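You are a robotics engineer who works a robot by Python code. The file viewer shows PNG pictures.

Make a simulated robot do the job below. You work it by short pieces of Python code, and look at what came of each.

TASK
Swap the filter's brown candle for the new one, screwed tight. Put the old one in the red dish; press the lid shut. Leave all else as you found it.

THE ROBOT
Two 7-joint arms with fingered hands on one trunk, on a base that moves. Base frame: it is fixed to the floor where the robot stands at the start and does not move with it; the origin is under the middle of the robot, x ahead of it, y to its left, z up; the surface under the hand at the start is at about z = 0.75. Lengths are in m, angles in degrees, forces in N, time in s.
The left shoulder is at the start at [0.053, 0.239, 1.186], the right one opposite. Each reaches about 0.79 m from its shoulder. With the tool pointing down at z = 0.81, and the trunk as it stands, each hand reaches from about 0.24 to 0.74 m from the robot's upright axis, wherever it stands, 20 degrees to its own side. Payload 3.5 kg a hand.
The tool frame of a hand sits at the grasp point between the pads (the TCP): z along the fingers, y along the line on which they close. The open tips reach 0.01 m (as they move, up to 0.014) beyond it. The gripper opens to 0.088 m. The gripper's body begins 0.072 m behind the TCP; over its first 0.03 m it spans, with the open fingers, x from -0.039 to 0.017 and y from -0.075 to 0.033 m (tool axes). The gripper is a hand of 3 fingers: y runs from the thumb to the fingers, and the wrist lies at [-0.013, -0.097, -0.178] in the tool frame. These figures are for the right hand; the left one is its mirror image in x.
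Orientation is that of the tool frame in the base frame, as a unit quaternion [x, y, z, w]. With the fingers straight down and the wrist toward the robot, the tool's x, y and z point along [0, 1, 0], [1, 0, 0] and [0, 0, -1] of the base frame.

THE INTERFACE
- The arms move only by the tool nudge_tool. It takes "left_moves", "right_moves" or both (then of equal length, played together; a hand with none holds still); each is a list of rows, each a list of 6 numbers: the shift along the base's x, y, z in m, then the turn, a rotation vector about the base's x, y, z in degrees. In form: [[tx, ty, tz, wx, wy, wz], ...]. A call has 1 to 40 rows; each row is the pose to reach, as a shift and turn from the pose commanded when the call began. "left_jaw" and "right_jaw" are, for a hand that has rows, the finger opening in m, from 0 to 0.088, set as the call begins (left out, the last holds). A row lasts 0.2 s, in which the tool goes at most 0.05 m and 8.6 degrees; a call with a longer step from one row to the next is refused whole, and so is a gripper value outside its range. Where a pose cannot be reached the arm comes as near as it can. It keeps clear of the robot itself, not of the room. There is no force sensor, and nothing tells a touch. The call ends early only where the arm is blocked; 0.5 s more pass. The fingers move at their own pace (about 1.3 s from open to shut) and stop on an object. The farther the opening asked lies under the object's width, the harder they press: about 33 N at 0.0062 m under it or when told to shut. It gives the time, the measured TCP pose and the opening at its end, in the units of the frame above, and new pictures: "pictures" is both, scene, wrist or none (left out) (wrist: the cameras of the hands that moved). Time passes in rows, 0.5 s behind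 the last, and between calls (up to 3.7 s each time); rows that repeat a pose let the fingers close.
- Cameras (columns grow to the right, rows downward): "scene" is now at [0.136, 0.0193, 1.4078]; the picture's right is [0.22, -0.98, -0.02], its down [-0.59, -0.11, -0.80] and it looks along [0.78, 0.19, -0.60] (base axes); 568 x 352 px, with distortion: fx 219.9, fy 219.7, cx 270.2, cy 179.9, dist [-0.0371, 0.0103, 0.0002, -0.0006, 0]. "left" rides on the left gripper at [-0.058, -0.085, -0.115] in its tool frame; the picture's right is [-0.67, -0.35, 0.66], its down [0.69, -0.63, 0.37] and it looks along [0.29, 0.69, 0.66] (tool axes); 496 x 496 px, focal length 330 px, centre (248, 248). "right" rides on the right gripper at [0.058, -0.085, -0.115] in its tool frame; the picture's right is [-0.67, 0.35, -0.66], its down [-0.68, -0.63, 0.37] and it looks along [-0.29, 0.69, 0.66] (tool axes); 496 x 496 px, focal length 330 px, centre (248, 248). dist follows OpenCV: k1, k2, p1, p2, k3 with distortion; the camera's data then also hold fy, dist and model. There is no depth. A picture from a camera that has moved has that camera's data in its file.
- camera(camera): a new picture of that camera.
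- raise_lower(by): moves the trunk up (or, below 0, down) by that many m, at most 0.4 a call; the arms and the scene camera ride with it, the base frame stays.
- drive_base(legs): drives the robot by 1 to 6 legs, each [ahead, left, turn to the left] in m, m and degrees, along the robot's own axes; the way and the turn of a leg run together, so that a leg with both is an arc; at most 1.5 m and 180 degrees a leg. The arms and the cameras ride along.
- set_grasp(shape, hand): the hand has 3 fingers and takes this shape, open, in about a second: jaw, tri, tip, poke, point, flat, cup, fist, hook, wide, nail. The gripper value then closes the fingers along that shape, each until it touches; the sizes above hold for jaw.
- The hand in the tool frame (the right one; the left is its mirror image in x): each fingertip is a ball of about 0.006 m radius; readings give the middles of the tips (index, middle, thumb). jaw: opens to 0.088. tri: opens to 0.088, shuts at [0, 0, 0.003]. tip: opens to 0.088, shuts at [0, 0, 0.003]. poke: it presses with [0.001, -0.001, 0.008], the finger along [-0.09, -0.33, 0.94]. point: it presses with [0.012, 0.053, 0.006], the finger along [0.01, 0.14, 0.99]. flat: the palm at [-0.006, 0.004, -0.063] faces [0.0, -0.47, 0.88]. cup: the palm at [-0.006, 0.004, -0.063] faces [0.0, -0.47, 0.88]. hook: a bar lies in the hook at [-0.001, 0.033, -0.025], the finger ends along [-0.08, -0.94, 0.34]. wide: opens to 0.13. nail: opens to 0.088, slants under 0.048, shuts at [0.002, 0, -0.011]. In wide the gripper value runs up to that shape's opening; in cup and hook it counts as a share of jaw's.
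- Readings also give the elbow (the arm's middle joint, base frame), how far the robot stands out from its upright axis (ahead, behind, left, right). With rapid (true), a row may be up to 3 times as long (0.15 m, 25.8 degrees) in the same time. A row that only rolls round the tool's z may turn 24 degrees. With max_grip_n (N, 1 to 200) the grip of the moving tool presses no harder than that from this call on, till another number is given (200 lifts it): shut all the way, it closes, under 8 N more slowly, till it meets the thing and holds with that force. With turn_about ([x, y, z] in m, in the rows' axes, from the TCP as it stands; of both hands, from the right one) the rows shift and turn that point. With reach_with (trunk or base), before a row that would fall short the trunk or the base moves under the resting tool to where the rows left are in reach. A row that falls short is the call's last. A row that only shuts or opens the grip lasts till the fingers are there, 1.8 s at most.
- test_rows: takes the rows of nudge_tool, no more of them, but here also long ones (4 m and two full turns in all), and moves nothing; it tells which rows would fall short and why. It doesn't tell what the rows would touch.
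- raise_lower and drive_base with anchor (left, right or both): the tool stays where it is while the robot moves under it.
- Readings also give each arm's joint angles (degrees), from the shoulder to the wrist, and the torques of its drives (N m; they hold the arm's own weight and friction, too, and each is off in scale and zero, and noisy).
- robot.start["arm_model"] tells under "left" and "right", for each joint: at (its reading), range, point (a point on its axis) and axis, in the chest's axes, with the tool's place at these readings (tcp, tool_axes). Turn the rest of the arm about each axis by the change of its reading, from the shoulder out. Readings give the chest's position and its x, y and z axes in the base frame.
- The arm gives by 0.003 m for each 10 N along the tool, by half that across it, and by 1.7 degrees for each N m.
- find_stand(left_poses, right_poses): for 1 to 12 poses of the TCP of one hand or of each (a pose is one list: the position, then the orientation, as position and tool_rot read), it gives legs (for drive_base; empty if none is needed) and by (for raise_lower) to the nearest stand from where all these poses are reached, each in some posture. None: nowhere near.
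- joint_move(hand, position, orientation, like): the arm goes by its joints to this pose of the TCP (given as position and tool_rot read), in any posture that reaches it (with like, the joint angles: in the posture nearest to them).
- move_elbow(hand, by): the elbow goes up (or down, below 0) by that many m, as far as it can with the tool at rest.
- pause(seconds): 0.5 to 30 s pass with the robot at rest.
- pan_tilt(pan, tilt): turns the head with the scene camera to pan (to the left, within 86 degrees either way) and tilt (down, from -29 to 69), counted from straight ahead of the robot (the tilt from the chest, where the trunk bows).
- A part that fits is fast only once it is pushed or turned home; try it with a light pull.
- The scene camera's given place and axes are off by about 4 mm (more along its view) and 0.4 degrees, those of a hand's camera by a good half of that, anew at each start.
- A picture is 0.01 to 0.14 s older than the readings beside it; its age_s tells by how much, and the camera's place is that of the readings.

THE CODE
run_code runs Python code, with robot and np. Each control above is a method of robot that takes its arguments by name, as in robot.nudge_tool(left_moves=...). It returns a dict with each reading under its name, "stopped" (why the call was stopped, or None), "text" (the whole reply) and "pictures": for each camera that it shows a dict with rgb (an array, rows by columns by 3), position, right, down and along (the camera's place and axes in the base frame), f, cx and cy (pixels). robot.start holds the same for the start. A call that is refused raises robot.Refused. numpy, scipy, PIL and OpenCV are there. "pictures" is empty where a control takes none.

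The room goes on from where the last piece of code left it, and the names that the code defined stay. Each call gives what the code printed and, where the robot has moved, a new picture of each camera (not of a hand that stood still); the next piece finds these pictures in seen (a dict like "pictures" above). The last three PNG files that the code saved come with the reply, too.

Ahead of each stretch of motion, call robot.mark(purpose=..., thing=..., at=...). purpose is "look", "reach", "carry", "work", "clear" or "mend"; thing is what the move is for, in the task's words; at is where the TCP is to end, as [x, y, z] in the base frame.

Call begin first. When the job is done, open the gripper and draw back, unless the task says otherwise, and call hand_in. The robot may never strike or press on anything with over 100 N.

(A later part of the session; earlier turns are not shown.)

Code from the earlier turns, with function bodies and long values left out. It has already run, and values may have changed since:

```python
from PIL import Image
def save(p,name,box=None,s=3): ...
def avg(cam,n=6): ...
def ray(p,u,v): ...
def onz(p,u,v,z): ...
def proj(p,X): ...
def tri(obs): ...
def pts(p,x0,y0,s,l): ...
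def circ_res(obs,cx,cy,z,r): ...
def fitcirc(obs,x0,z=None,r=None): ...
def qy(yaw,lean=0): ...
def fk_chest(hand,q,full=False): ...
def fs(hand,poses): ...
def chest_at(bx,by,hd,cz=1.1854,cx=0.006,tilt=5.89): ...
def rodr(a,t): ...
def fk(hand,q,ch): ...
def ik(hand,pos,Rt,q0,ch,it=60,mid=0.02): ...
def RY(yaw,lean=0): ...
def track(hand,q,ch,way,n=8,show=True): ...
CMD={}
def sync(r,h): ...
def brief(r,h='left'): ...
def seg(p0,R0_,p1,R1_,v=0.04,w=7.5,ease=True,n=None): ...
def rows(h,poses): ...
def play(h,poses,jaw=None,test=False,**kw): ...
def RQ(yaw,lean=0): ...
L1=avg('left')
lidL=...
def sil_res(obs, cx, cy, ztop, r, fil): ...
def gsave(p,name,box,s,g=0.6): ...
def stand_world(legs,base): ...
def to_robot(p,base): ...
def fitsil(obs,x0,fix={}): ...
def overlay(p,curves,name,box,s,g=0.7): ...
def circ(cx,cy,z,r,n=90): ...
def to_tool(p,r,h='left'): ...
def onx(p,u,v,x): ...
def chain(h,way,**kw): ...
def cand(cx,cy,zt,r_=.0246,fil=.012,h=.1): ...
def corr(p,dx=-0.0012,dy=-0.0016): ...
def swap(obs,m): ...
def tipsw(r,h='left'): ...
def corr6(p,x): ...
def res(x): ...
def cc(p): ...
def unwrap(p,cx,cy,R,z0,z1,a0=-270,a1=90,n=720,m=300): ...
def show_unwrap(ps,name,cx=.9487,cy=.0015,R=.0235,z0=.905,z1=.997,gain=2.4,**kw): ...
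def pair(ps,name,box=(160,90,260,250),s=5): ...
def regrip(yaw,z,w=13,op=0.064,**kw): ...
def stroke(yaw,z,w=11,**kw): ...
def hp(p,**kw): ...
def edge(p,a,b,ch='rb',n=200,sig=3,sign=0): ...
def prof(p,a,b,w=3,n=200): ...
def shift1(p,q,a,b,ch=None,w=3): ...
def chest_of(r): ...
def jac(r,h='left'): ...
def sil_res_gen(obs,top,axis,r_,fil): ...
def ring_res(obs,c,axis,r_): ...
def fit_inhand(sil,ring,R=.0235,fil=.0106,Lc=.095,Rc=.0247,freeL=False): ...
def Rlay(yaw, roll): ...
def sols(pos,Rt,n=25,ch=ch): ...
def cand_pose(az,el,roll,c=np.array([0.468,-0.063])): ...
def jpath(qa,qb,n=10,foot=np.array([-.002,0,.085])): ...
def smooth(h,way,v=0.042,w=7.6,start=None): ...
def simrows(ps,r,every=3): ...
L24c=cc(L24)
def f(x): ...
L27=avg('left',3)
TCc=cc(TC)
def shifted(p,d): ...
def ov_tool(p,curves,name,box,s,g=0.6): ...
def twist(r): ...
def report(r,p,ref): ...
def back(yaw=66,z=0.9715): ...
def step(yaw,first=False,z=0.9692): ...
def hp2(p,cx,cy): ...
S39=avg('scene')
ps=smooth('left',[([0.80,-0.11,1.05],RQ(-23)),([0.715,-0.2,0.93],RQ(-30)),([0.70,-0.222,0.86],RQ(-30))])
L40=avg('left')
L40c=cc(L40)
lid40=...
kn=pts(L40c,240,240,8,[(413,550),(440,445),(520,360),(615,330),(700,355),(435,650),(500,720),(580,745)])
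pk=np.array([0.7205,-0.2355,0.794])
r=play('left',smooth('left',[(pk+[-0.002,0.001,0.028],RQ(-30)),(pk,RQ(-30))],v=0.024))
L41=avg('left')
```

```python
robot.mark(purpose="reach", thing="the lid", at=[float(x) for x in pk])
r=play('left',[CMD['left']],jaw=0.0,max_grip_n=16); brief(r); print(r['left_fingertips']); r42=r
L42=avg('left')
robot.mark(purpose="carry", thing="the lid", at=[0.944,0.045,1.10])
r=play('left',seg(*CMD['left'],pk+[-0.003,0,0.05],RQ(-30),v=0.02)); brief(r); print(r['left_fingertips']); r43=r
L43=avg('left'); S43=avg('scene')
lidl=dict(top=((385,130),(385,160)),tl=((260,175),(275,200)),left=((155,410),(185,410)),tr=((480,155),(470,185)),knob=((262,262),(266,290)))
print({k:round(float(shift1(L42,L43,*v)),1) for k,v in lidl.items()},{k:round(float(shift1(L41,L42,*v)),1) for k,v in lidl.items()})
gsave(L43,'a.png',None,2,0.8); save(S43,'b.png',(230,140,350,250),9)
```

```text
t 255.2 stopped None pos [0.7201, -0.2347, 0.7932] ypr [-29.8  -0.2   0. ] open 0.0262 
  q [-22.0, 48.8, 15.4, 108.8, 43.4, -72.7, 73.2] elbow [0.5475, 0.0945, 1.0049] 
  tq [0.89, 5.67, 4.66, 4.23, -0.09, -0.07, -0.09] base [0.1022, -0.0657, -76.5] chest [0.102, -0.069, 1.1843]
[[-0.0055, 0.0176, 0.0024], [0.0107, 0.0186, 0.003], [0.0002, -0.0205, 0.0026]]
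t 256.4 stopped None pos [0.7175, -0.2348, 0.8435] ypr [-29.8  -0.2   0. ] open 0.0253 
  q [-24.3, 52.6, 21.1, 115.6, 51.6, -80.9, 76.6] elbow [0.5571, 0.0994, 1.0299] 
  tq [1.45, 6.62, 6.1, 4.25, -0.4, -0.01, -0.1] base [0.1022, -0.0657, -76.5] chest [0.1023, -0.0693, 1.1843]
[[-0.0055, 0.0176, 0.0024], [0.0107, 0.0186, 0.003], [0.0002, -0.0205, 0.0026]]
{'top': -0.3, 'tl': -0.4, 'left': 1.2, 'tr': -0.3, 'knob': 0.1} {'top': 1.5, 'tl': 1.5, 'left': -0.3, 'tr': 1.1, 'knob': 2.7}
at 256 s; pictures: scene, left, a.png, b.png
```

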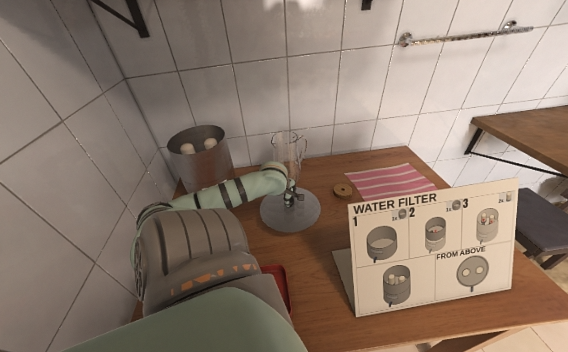

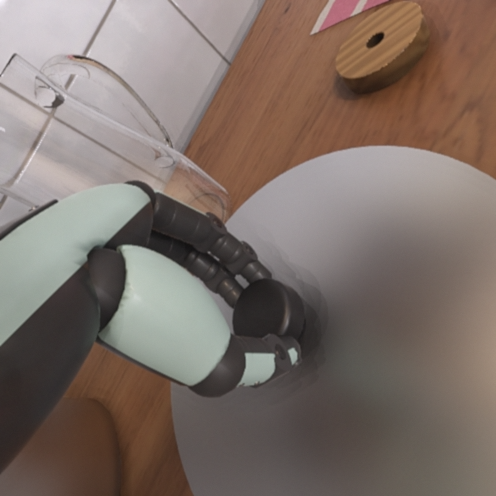

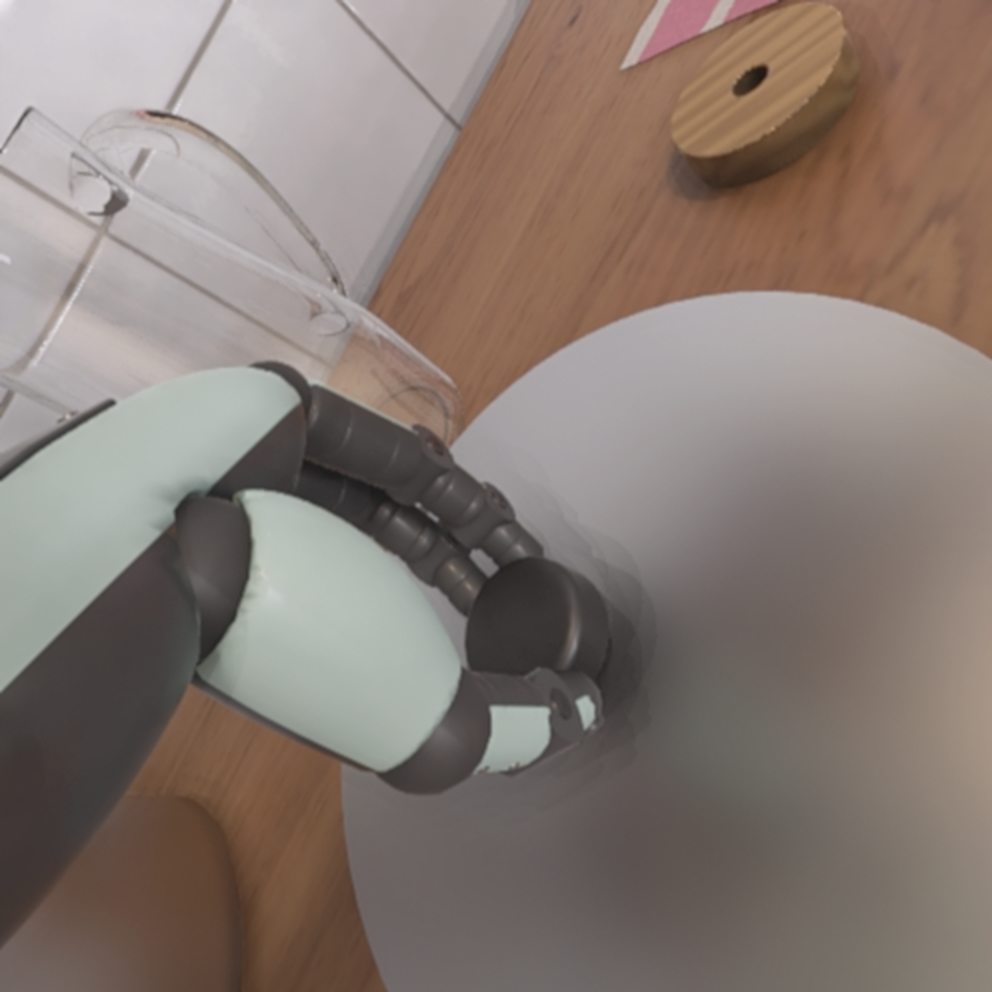

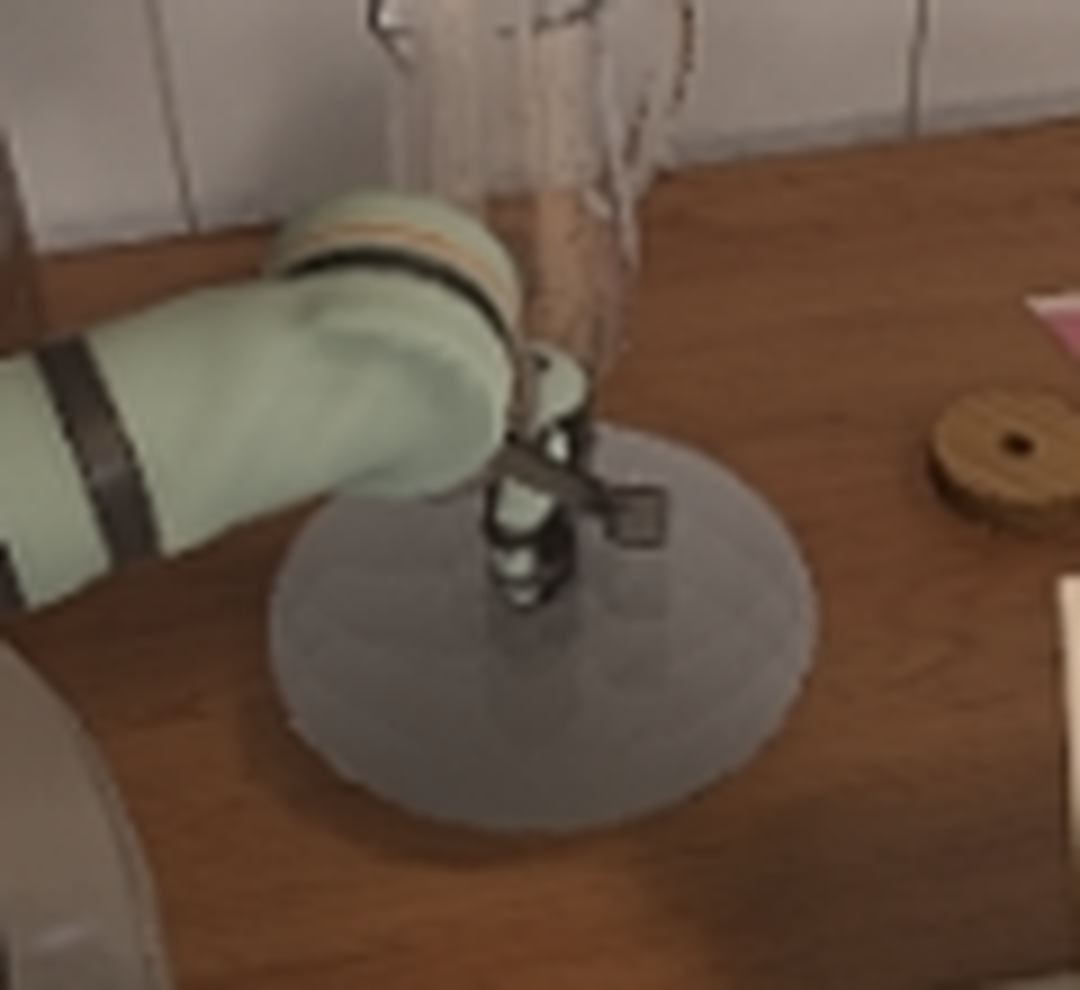

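```python
CL=np.array([0.9447,0.0455])
ps=smooth('left',[([0.725,-0.22,0.98],RQ(-28)),([0.79,-0.15,1.095],RQ(-24)),([0.89,-0.02,1.112],RQ(-18)),(np.r_[CL,1.09],RQ(-15))],v=0.036)
for p,R in ps[::2]: print(np.round(p,3),'gap to filter %.3f'%(np.linalg.norm(p[:2]-CL)-0.211),'above rim %.3f'%(p[2]-.045-1.025))
t=play('left',ps,test=True); print(t)
simrows(ps,r,5)
ok=all((np.linalg.norm(p[:2]-CL)-0.211>0.025) or (p[2]-.045-1.025>0.015) for p,R in ps)
if t.startswith('every') and ok:
    robot.mark(purpose="carry", thing="the lid onto the filter", at=[float(CL[0]),float(CL[1]),1.055])
    r=play('left',ps); brief(r); r44=r
    L44=avg('left'); S44=avg('scene',8)
    print({k:round(float(shift1(L42,L44,*v)),1) for k,v in lidl.items()})
    gsave(L44,'a.png',None,2,0.8); gsave(S44,'b.png',(150,90,250,190),11,0.8)
```

```text
[ 0.717 -0.235  0.857] gap to filter 0.150 above rim -0.213
[ 0.717 -0.231  0.917] gap to filter 0.147 above rim -0.153
[ 0.726 -0.219  0.982] gap to filter 0.133 above rim -0.088
[ 0.748 -0.196  1.04 ] gap to filter 0.101 above rim -0.030
[ 0.78  -0.161  1.086] gap to filter 0.053 above rim 0.016
[ 0.819 -0.114  1.112] gap to filter -0.008 above rim 0.042
[ 0.859 -0.061  1.118] gap to filter -0.074 above rim 0.048
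[ 0.899 -0.009  1.109] gap to filter -0.140 above rim 0.039
[0.936 0.036 1.094] gap to filter -0.198 above rim 0.024
every row is in reach
0 [ 0.717 -0.235  0.857] e0.000 [-24  54  22 117  54 -83  78] el [0.56 0.1  1.03] wr [ 0.64 -0.18  1.04]
5 [ 0.735 -0.209  1.012] e0.000 [ -33   66   49  122   84 -102   84] el [0.59 0.11 1.11] wr [ 0.65 -0.15  1.19]
10 [ 0.819 -0.114  1.112] e0.000 [ -37   67   74  104   99 -114   68] el [0.59 0.13 1.13] wr [ 0.73 -0.07  1.29]
15 [0.92  0.016 1.101] e0.000 [ -30   67   83   73   88 -109   37] el [0.6  0.11 1.12] wr [0.83 0.06 1.28]
17 [0.945 0.046 1.09 ] e0.000 [ -28   70   84   62   83 -104   28] el [0.6  0.1  1.13] wr [0.85 0.08 1.27]
t 261.0 stopped None pos [0.945, 0.0466, 1.0904] ypr [-15.   -0.   -0.3] open 0.0239 
  q [-32.4, 69.6, 83.2, 61.9, 86.0, -100.7, 28.0] elbow [0.5957, 0.113, 1.14] 
  tq [-2.29, 9.35, 4.46, 5.33, -0.02, 0.2, -0.06] base [0.1022, -0.0657, -76.5] chest [0.1031, -0.0675, 1.1849]
{'top': -10.1, 'tl': 4.5, 'left': -0.9, 'tr': -0.6, 'knob': 3.0}
at 261 s; pictures: scene, left, a.png, b.png
```

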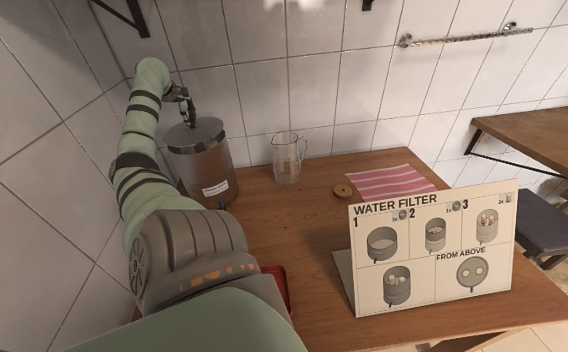

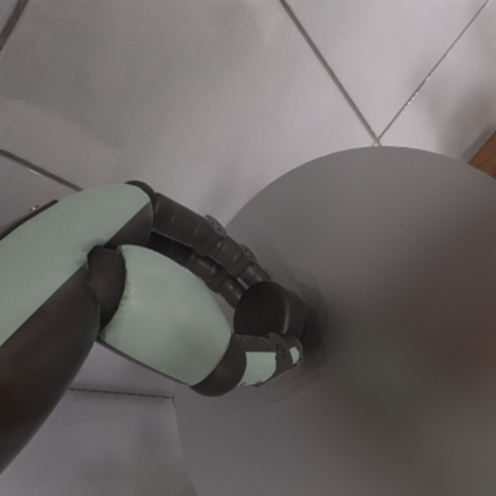

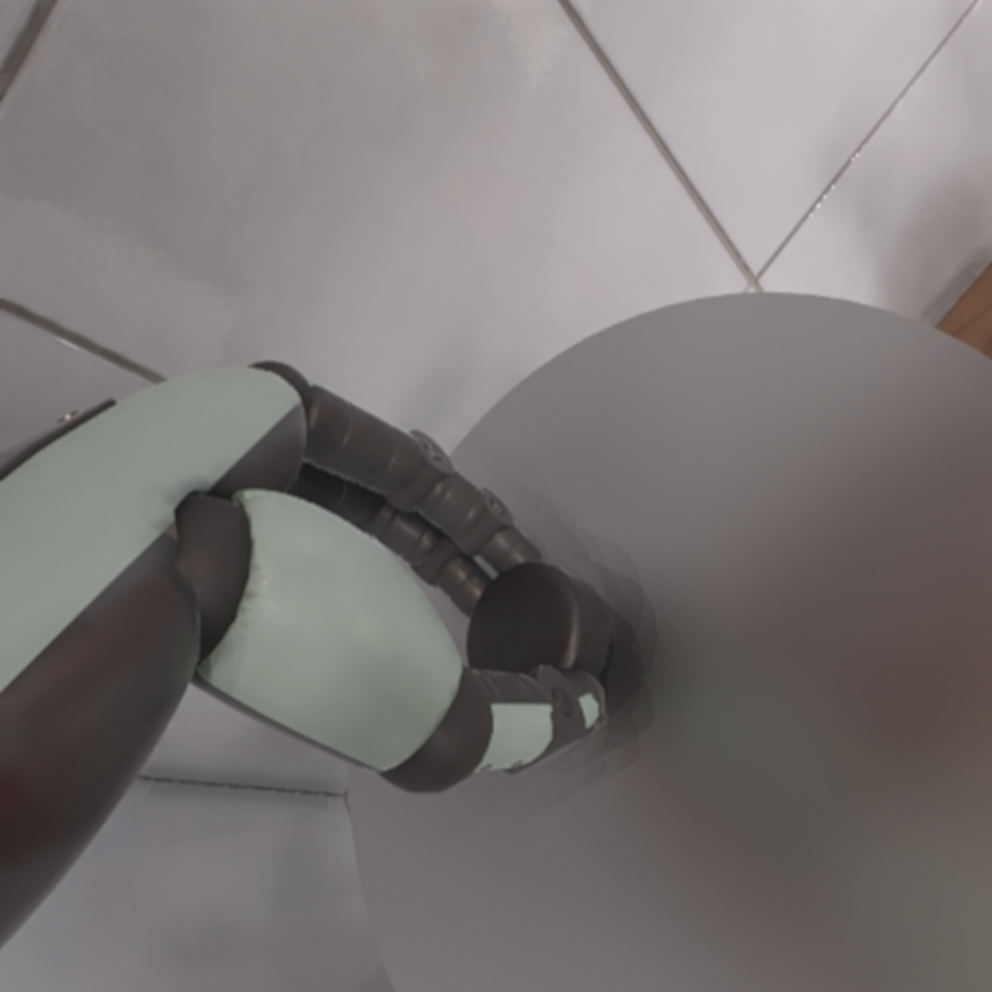

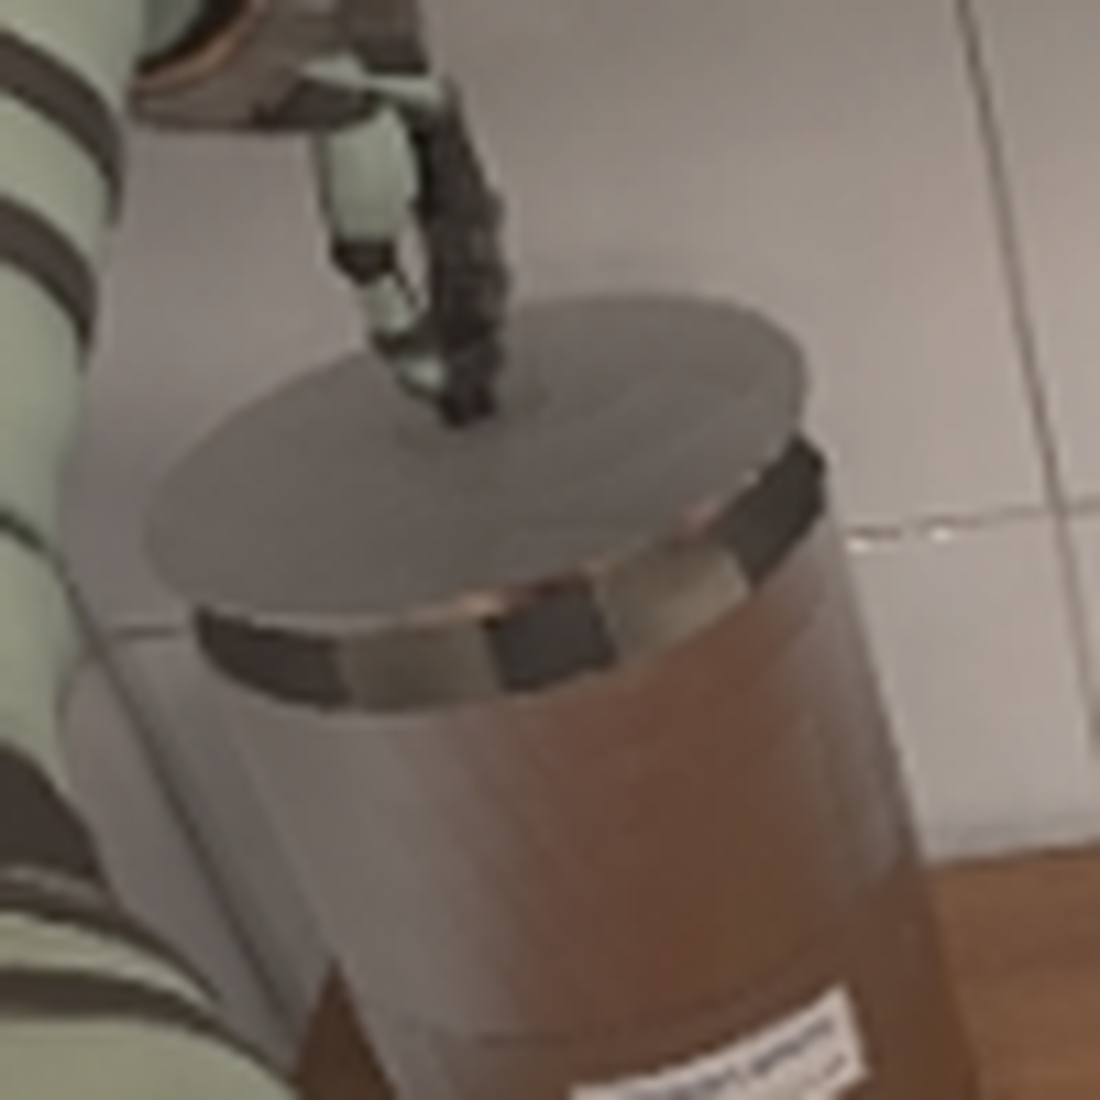

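```python
lidS=pts(S44,150,90,11,[(143,530),(175,465),(250,405),(350,355),(560,300),(660,293),(750,310),(803,365),(800,420),(750,485),(660,540),(560,578),(440,607),(320,617),(210,602),(160,572)])
rimS=pts(S44,150,90,11,[(195,630),(225,668),(290,698),(380,711),(500,695),(620,662),(750,590),(815,515),(825,470)])
print(fitcirc(lidS,[.945,.046,1.06,.106],z=1.0605)); print(fitcirc(rimS,[.945,.046,1.024,.103],z=1.0245))
rimS39=pts(S39,150,100,6,[(108,280),(140,228),(230,178),(340,156),(420,168),(455,205),(430,260),(340,308),(240,333),(150,322)])
print(fitcirc(rimS39,[.945,.046,1.024,.103],z=1.0245))
e_=pts(TCc,0,0,2,[(452,452),(520,382),(600,330),(680,302),(770,292),(860,303),(935,326),(988,357),(349,830),(366,920),(388,985)])
print('lid in tool',fitcirc(e_,[0,0,.029,.106],r=.1062))
```

```text
(array([0.9434, 0.0415, 1.0605, 0.1057]), array([ 0.2, -0.3, -0.5, -0.4, -0.1,  0.4,  0.6, -0.2, -0.2,  0.1,  0. ,
       -0.2, -0.2, -0.1,  0.2,  0.3]))
(array([0.9495, 0.0429, 1.0245, 0.104 ]), array([ 0.1, -0.2, -0.1,  0.3, -0.1,  0.1, -0.1, -0.1,  0.1]))
(array([0.9448, 0.0411, 1.0245, 0.1043]), array([ 0.3,  0. , -0. , -0. , -0.2, -0. ,  0.4, -0.2,  0.1, -0.4]))
lid in tool (array([-0.0009,  0.0012,  0.032 ,  0.1062]), array([ 0.3, -0. , -0.5, -0.2,  0.1,  0.4, -0.7,  0.4,  0.5,  0.1, -0.4]))
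at 261 s; pictures: none, as the robot has not moved
```

```python
CL2=CL+[-0.0003,0.0005]
robot.mark(purpose="carry", thing="the lid onto the filter", at=[float(CL2[0]),float(CL2[1]),1.055])
r=play('left',[(np.r_[CL2,z],RQ(-15)) for z in (1.083,1.075,1.069,1.064,1.060,1.056)]); brief(r); print(r['left_fingertips'])
L45=avg('left'); S45=avg('scene',8)
gsave(L45,'a.png',None,2,0.8); gsave(S45,'b.png',(150,90,250,190),11,0.8)
```

```text
t 262.5 stopped None pos [0.9443, 0.0463, 1.0573] ypr [-15.   -0.1  -0.2] open 0.0235 
  q [-30.5, 66.0, 79.9, 63.9, 83.5, -96.9, 26.5] elbow [0.5945, 0.1123, 1.1183] 
  tq [-2.63, 7.66, 3.44, 3.67, -0.13, -0.37, -0.12] base [0.1022, -0.0657, -76.5] chest [0.1012, -0.0674, 1.1854]
[[-0.0049, 0.0169, 0.0045], [0.009, 0.0174, 0.0031], [0.001, -0.0198, 0.0018]]
at 263 s; pictures: scene, left, a.png, b.png
```

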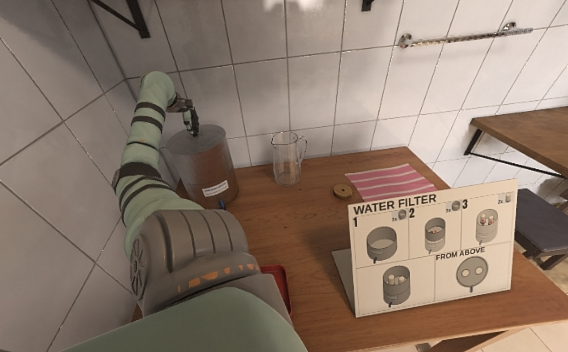

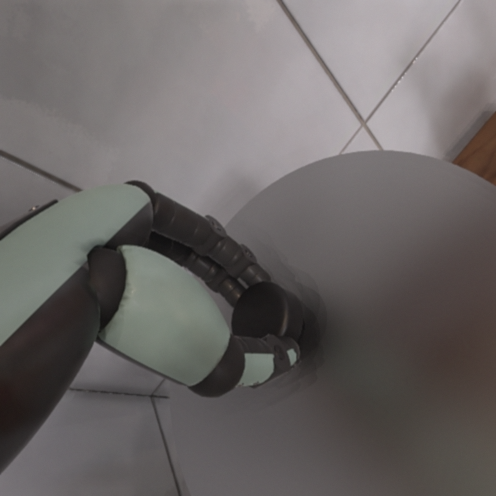

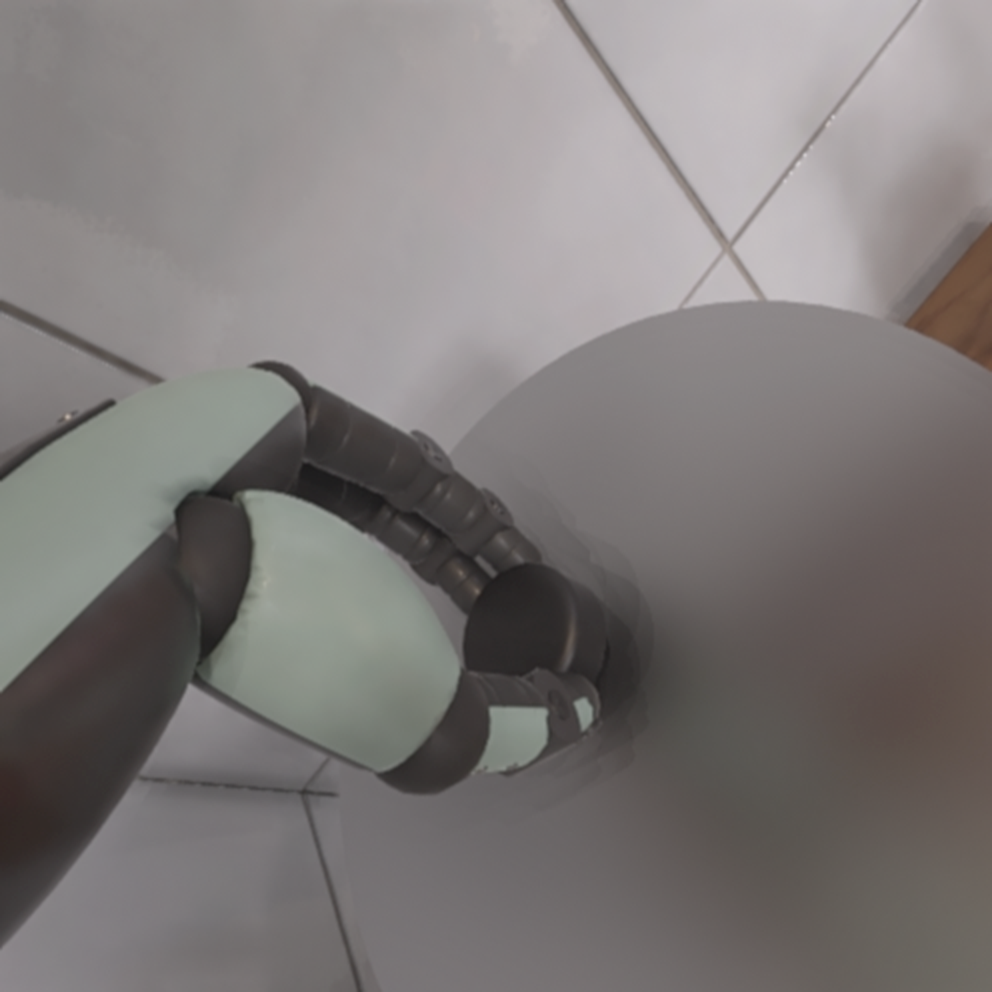

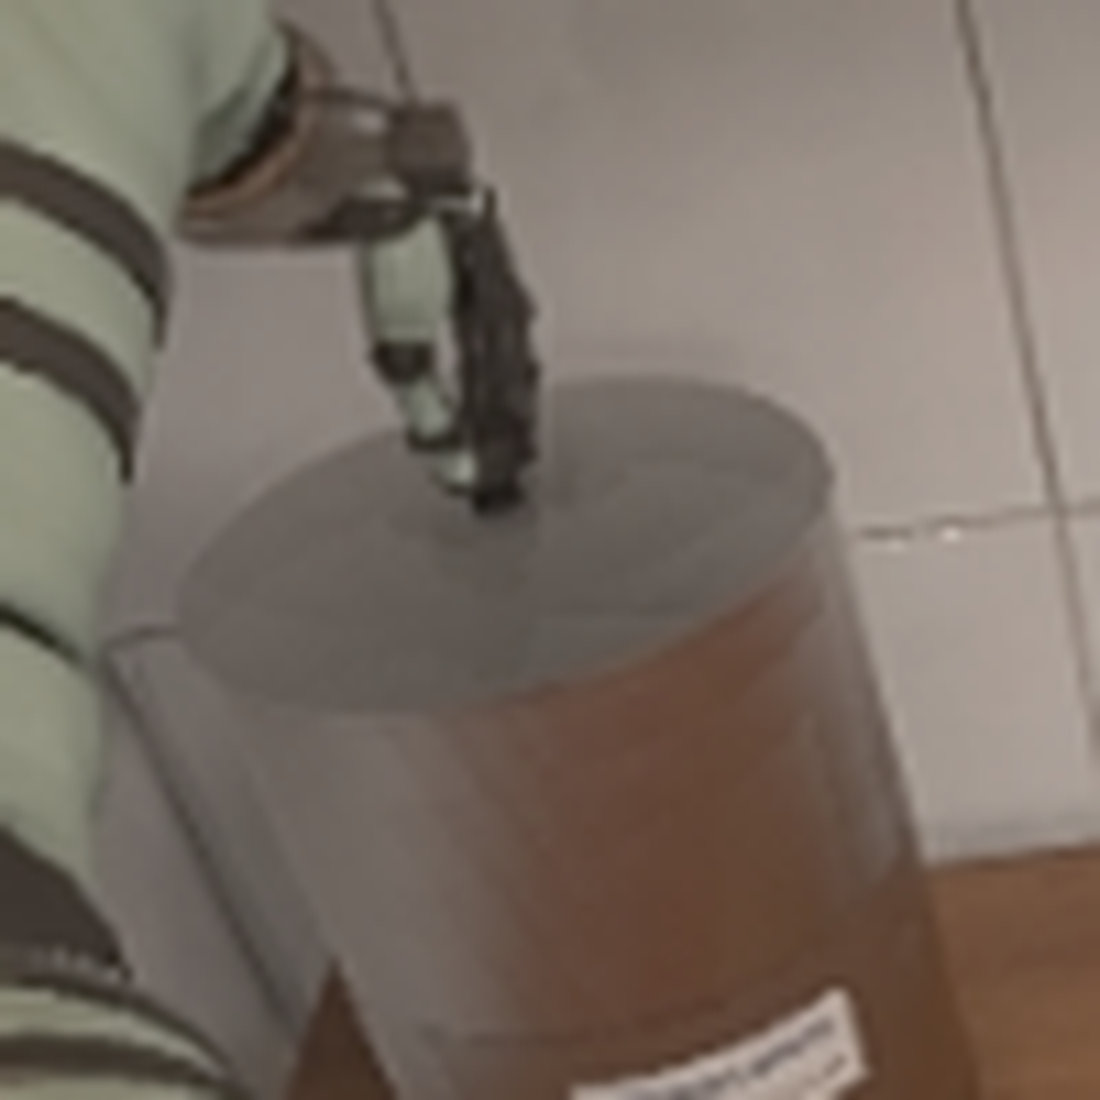

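```python
r45=r; tq_free=np.array([-2.2,9.1,4.5,4.9,-0.05,0.1,-0.08])
def force(r):
    J,_=jac(r); a=J.T@[0,0,1,0,0,0]; d=np.array(r['left_joint torques'])-tq_free
    return round(float(-(a@d)/(a@a)),1)
print('N now',force(r))
robot.mark(purpose="work", thing="press the lid shut", at=[float(CL2[0]),float(CL2[1]),1.045])
r=play('left',[(np.r_[CL2,z],RQ(-15)) for z in (1.055,1.052,1.049,1.046,1.044)],max_grip_n=200); brief(r); print(r['left_fingertips'],'N',force(r))
L46=avg('left'); S46=avg('scene',8); r46=r
im=Image.new('RGB',(1488,744))
for i,p in enumerate((L45,L46)): im.paste(Image.fromarray((255*(p['rgb']/255.)**.7).astype(np.uint8)).resize((744,744),Image.LANCZOS),(744*i,0))
im.save('a.png'); pair([S45,S46],'b.png',box=(155,105,245,185),s=8)
```

```text
N now 3.6
t 263.9 stopped None pos [0.9432, 0.0461, 1.0549] ypr [-15.   -0.7  -0.1] open 0.0223 
  q [-30.0, 65.5, 79.4, 63.9, 82.8, -95.7, 25.8] elbow [0.5929, 0.1168, 1.1165] 
  tq [-1.88, 2.09, -3.46, -1.88, -0.02, -1.61, -0.22] base [0.1022, -0.0657, -76.5] chest [0.0993, -0.0679, 1.1867]
[[-0.005, 0.0165, 0.0024], [0.0089, 0.02, 0.0027], [0.0001, -0.018, 0.0016]] N 19.6
at 264 s; pictures: scene, a.png, b.png
```

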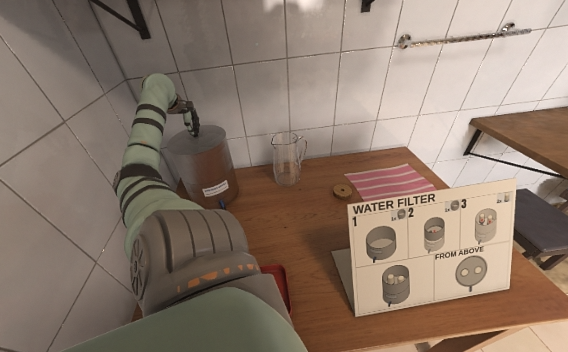

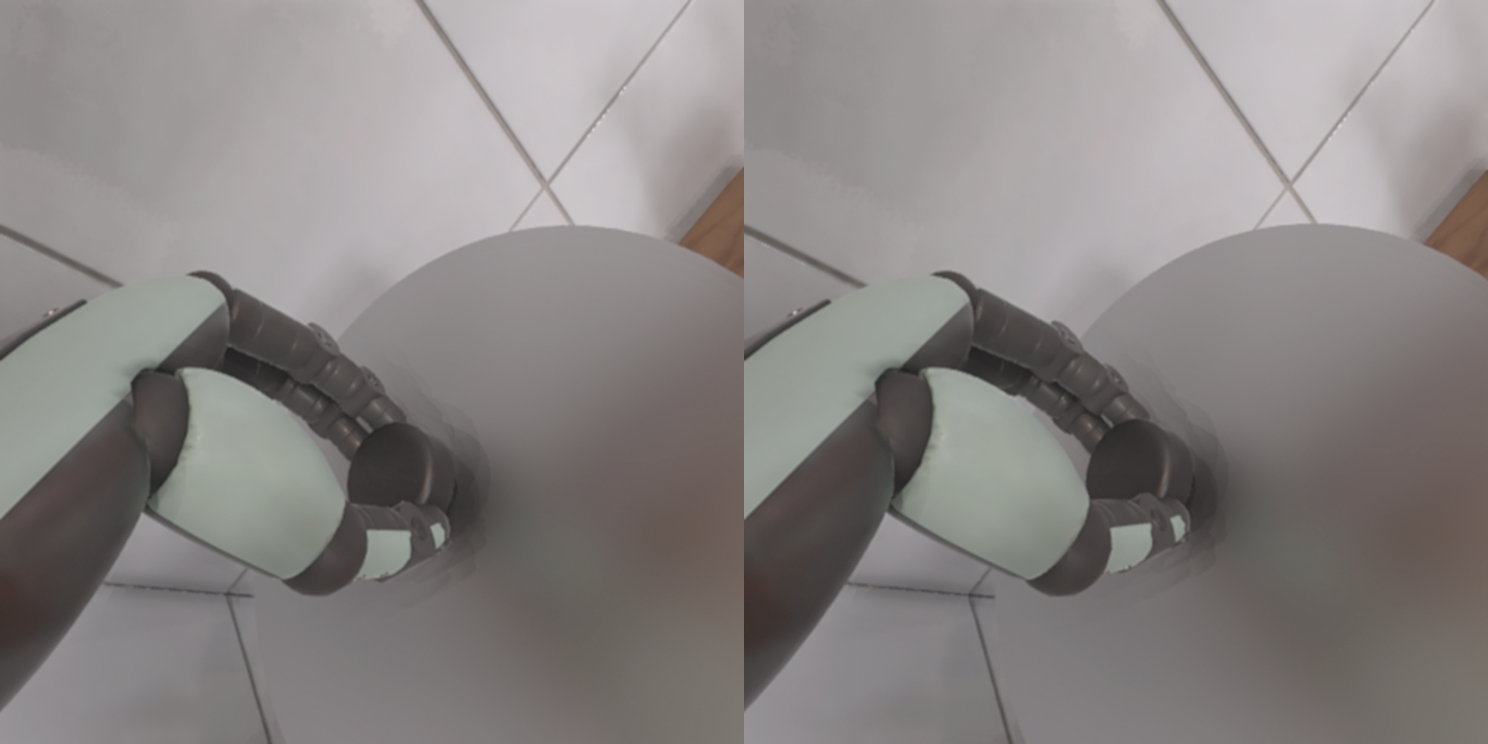

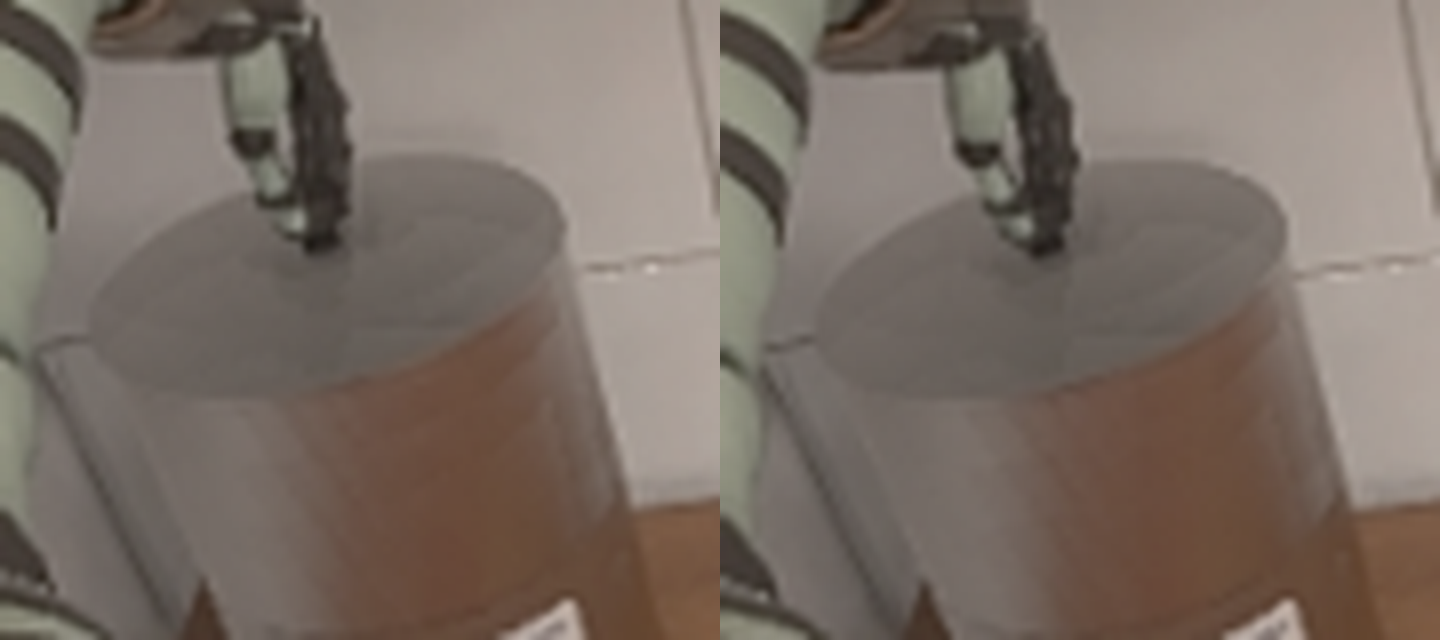

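```python
def force3(r):
    J,_=jac(r); d=np.array(r['left_joint torques'])-tq_free
    return np.round(np.linalg.lstsq(J[:3].T,d,rcond=None)[0],1)
print(force3(r))
r=play('left',[(np.r_[CL2+[0.001,0],z],RQ(-15)) for z in (1.041,1.038,1.036)]); brief(r); print(r['left_fingertips'],'N',force(r),force3(r))
L47=avg('left'); S47=avg('scene',8); r47=r
im=Image.new('RGB',(1488,744))
for i,p in enumerate((L46,L47)): im.paste(Image.fromarray((255*(p['rgb']/255.)**.7).astype(np.uint8)).resize((744,744),Image.LANCZOS),(744*i,0))
im.save('a.png'); pair([S46,S47],'b.png',box=(155,105,245,185),s=8)
```

```text
[ 13.5  -3.  -24.6]
t 264.7 stopped None pos [0.9427, 0.0442, 1.0545] ypr [-15.1  -0.9  -0.1] open 0.0228 
  q [-29.7, 65.4, 79.0, 63.5, 82.4, -94.9, 25.2] elbow [0.5914, 0.1127, 1.1138] 
  tq [-1.81, -2.37, -7.45, -4.91, 0.1, -2.65, -0.28] base [0.1022, -0.0657, -76.5] chest [0.0966, -0.0684, 1.185]
[[-0.005, 0.0165, 0.0024], [0.0089, 0.02, 0.0027], [0.0011, -0.0175, 0.0019]] N 30.3 [ 16.2  -4.7 -36.9]
at 265 s; pictures: scene, a.png, b.png
```

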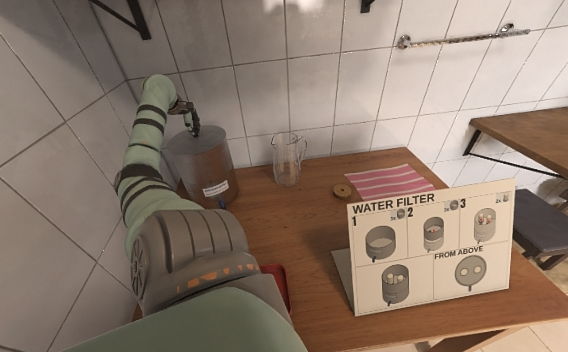

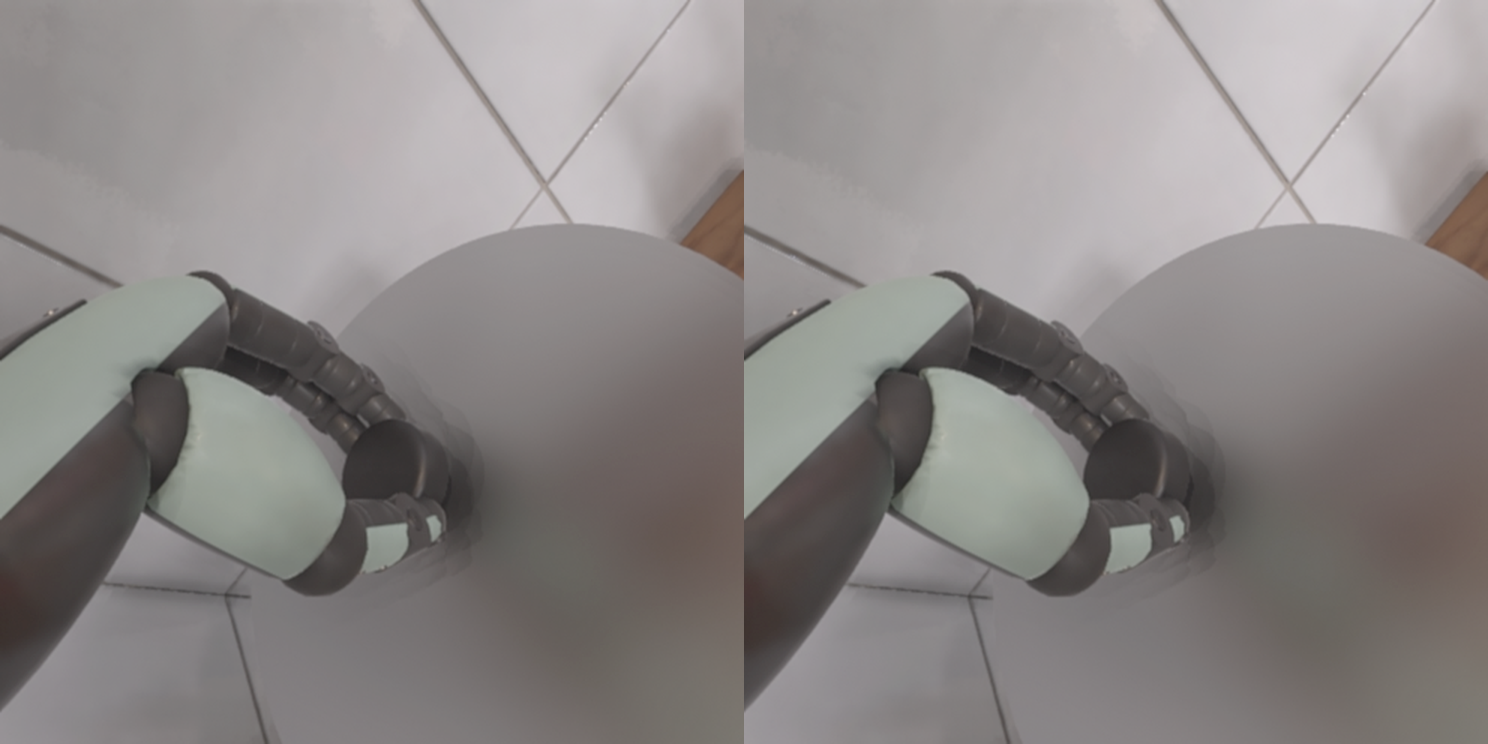

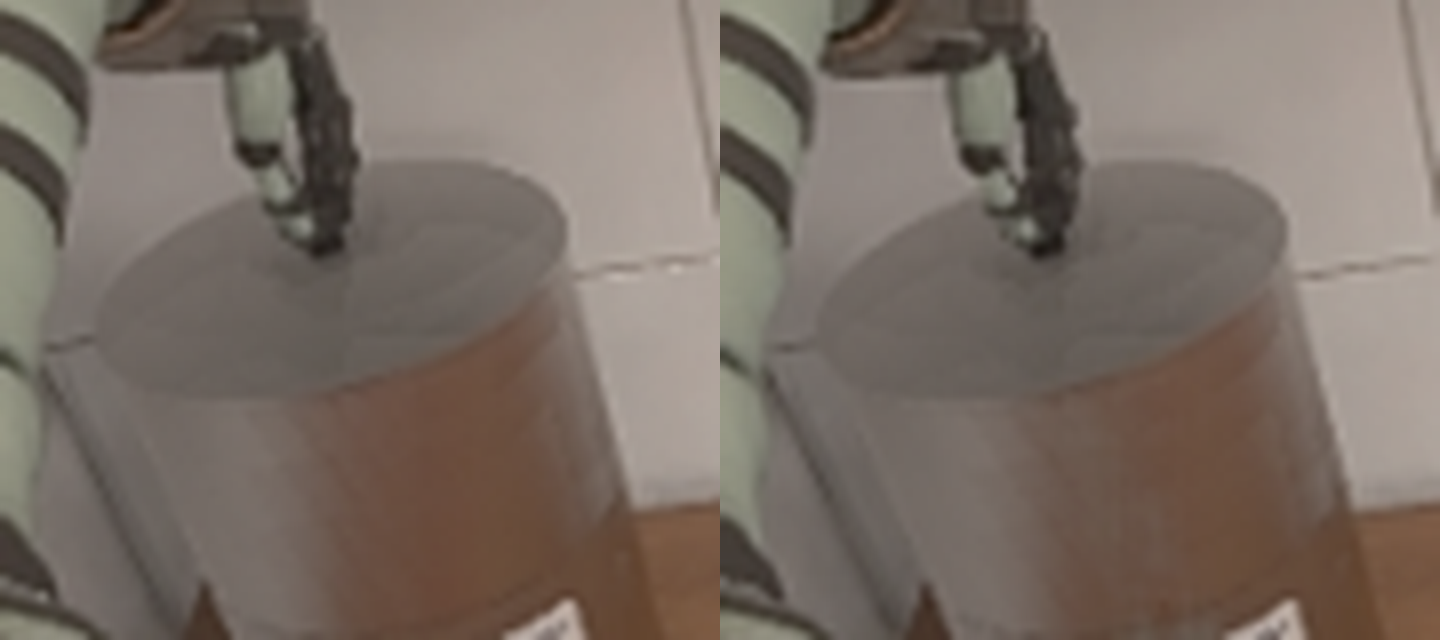

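```python
pc=CMD['left'][0].copy()
robot.mark(purpose='work',thing='lid (light pull to check that it holds)',at=[pc[0],pc[1],1.0615])
ps=[(np.array([pc[0],pc[1],z]),RQ(-15)) for z in (1.044,1.052,1.057,1.0595,1.0615)]
r48=play('left',ps); brief(r48); print(force(r48),force3(r48))
for nm,rr in (('45',r45),('46',r46),('47',r47)): print(nm,rr['left_position'],force(rr),force3(rr))
S48=avg('scene',6); L48=avg('left',3)
pair([S45,S47,S48],'p48.png',box=(155,105,245,185),s=6)
save(L48,'l48.png')
```

```text
t 266.0 stopped None pos [0.9449, 0.0465, 1.0577] ypr [-15.1   0.3  -0.4] open 0.0208 
  q [-29.7, 66.2, 81.0, 63.4, 83.2, -98.3, 26.3] elbow [0.5945, 0.1106, 1.1165] 
  tq [-2.6, 11.44, 6.83, 6.51, -0.35, 0.68, -0.06] base [0.1021, -0.0658, -76.5] chest [0.1036, -0.068, 1.1826]
-5.9 [-1.   2.   7.2]
45 [0.9443, 0.0463, 1.0573] 3.6 [ 0.7  0.7 -3.4]
46 [0.9432, 0.0461, 1.0549] 19.6 [ 13.5  -3.  -24.6]
47 [0.9427, 0.0442, 1.0545] 30.3 [ 16.2  -4.7 -36.9]
at 266 s; pictures: scene, right, left, p48.png, l48.png
```

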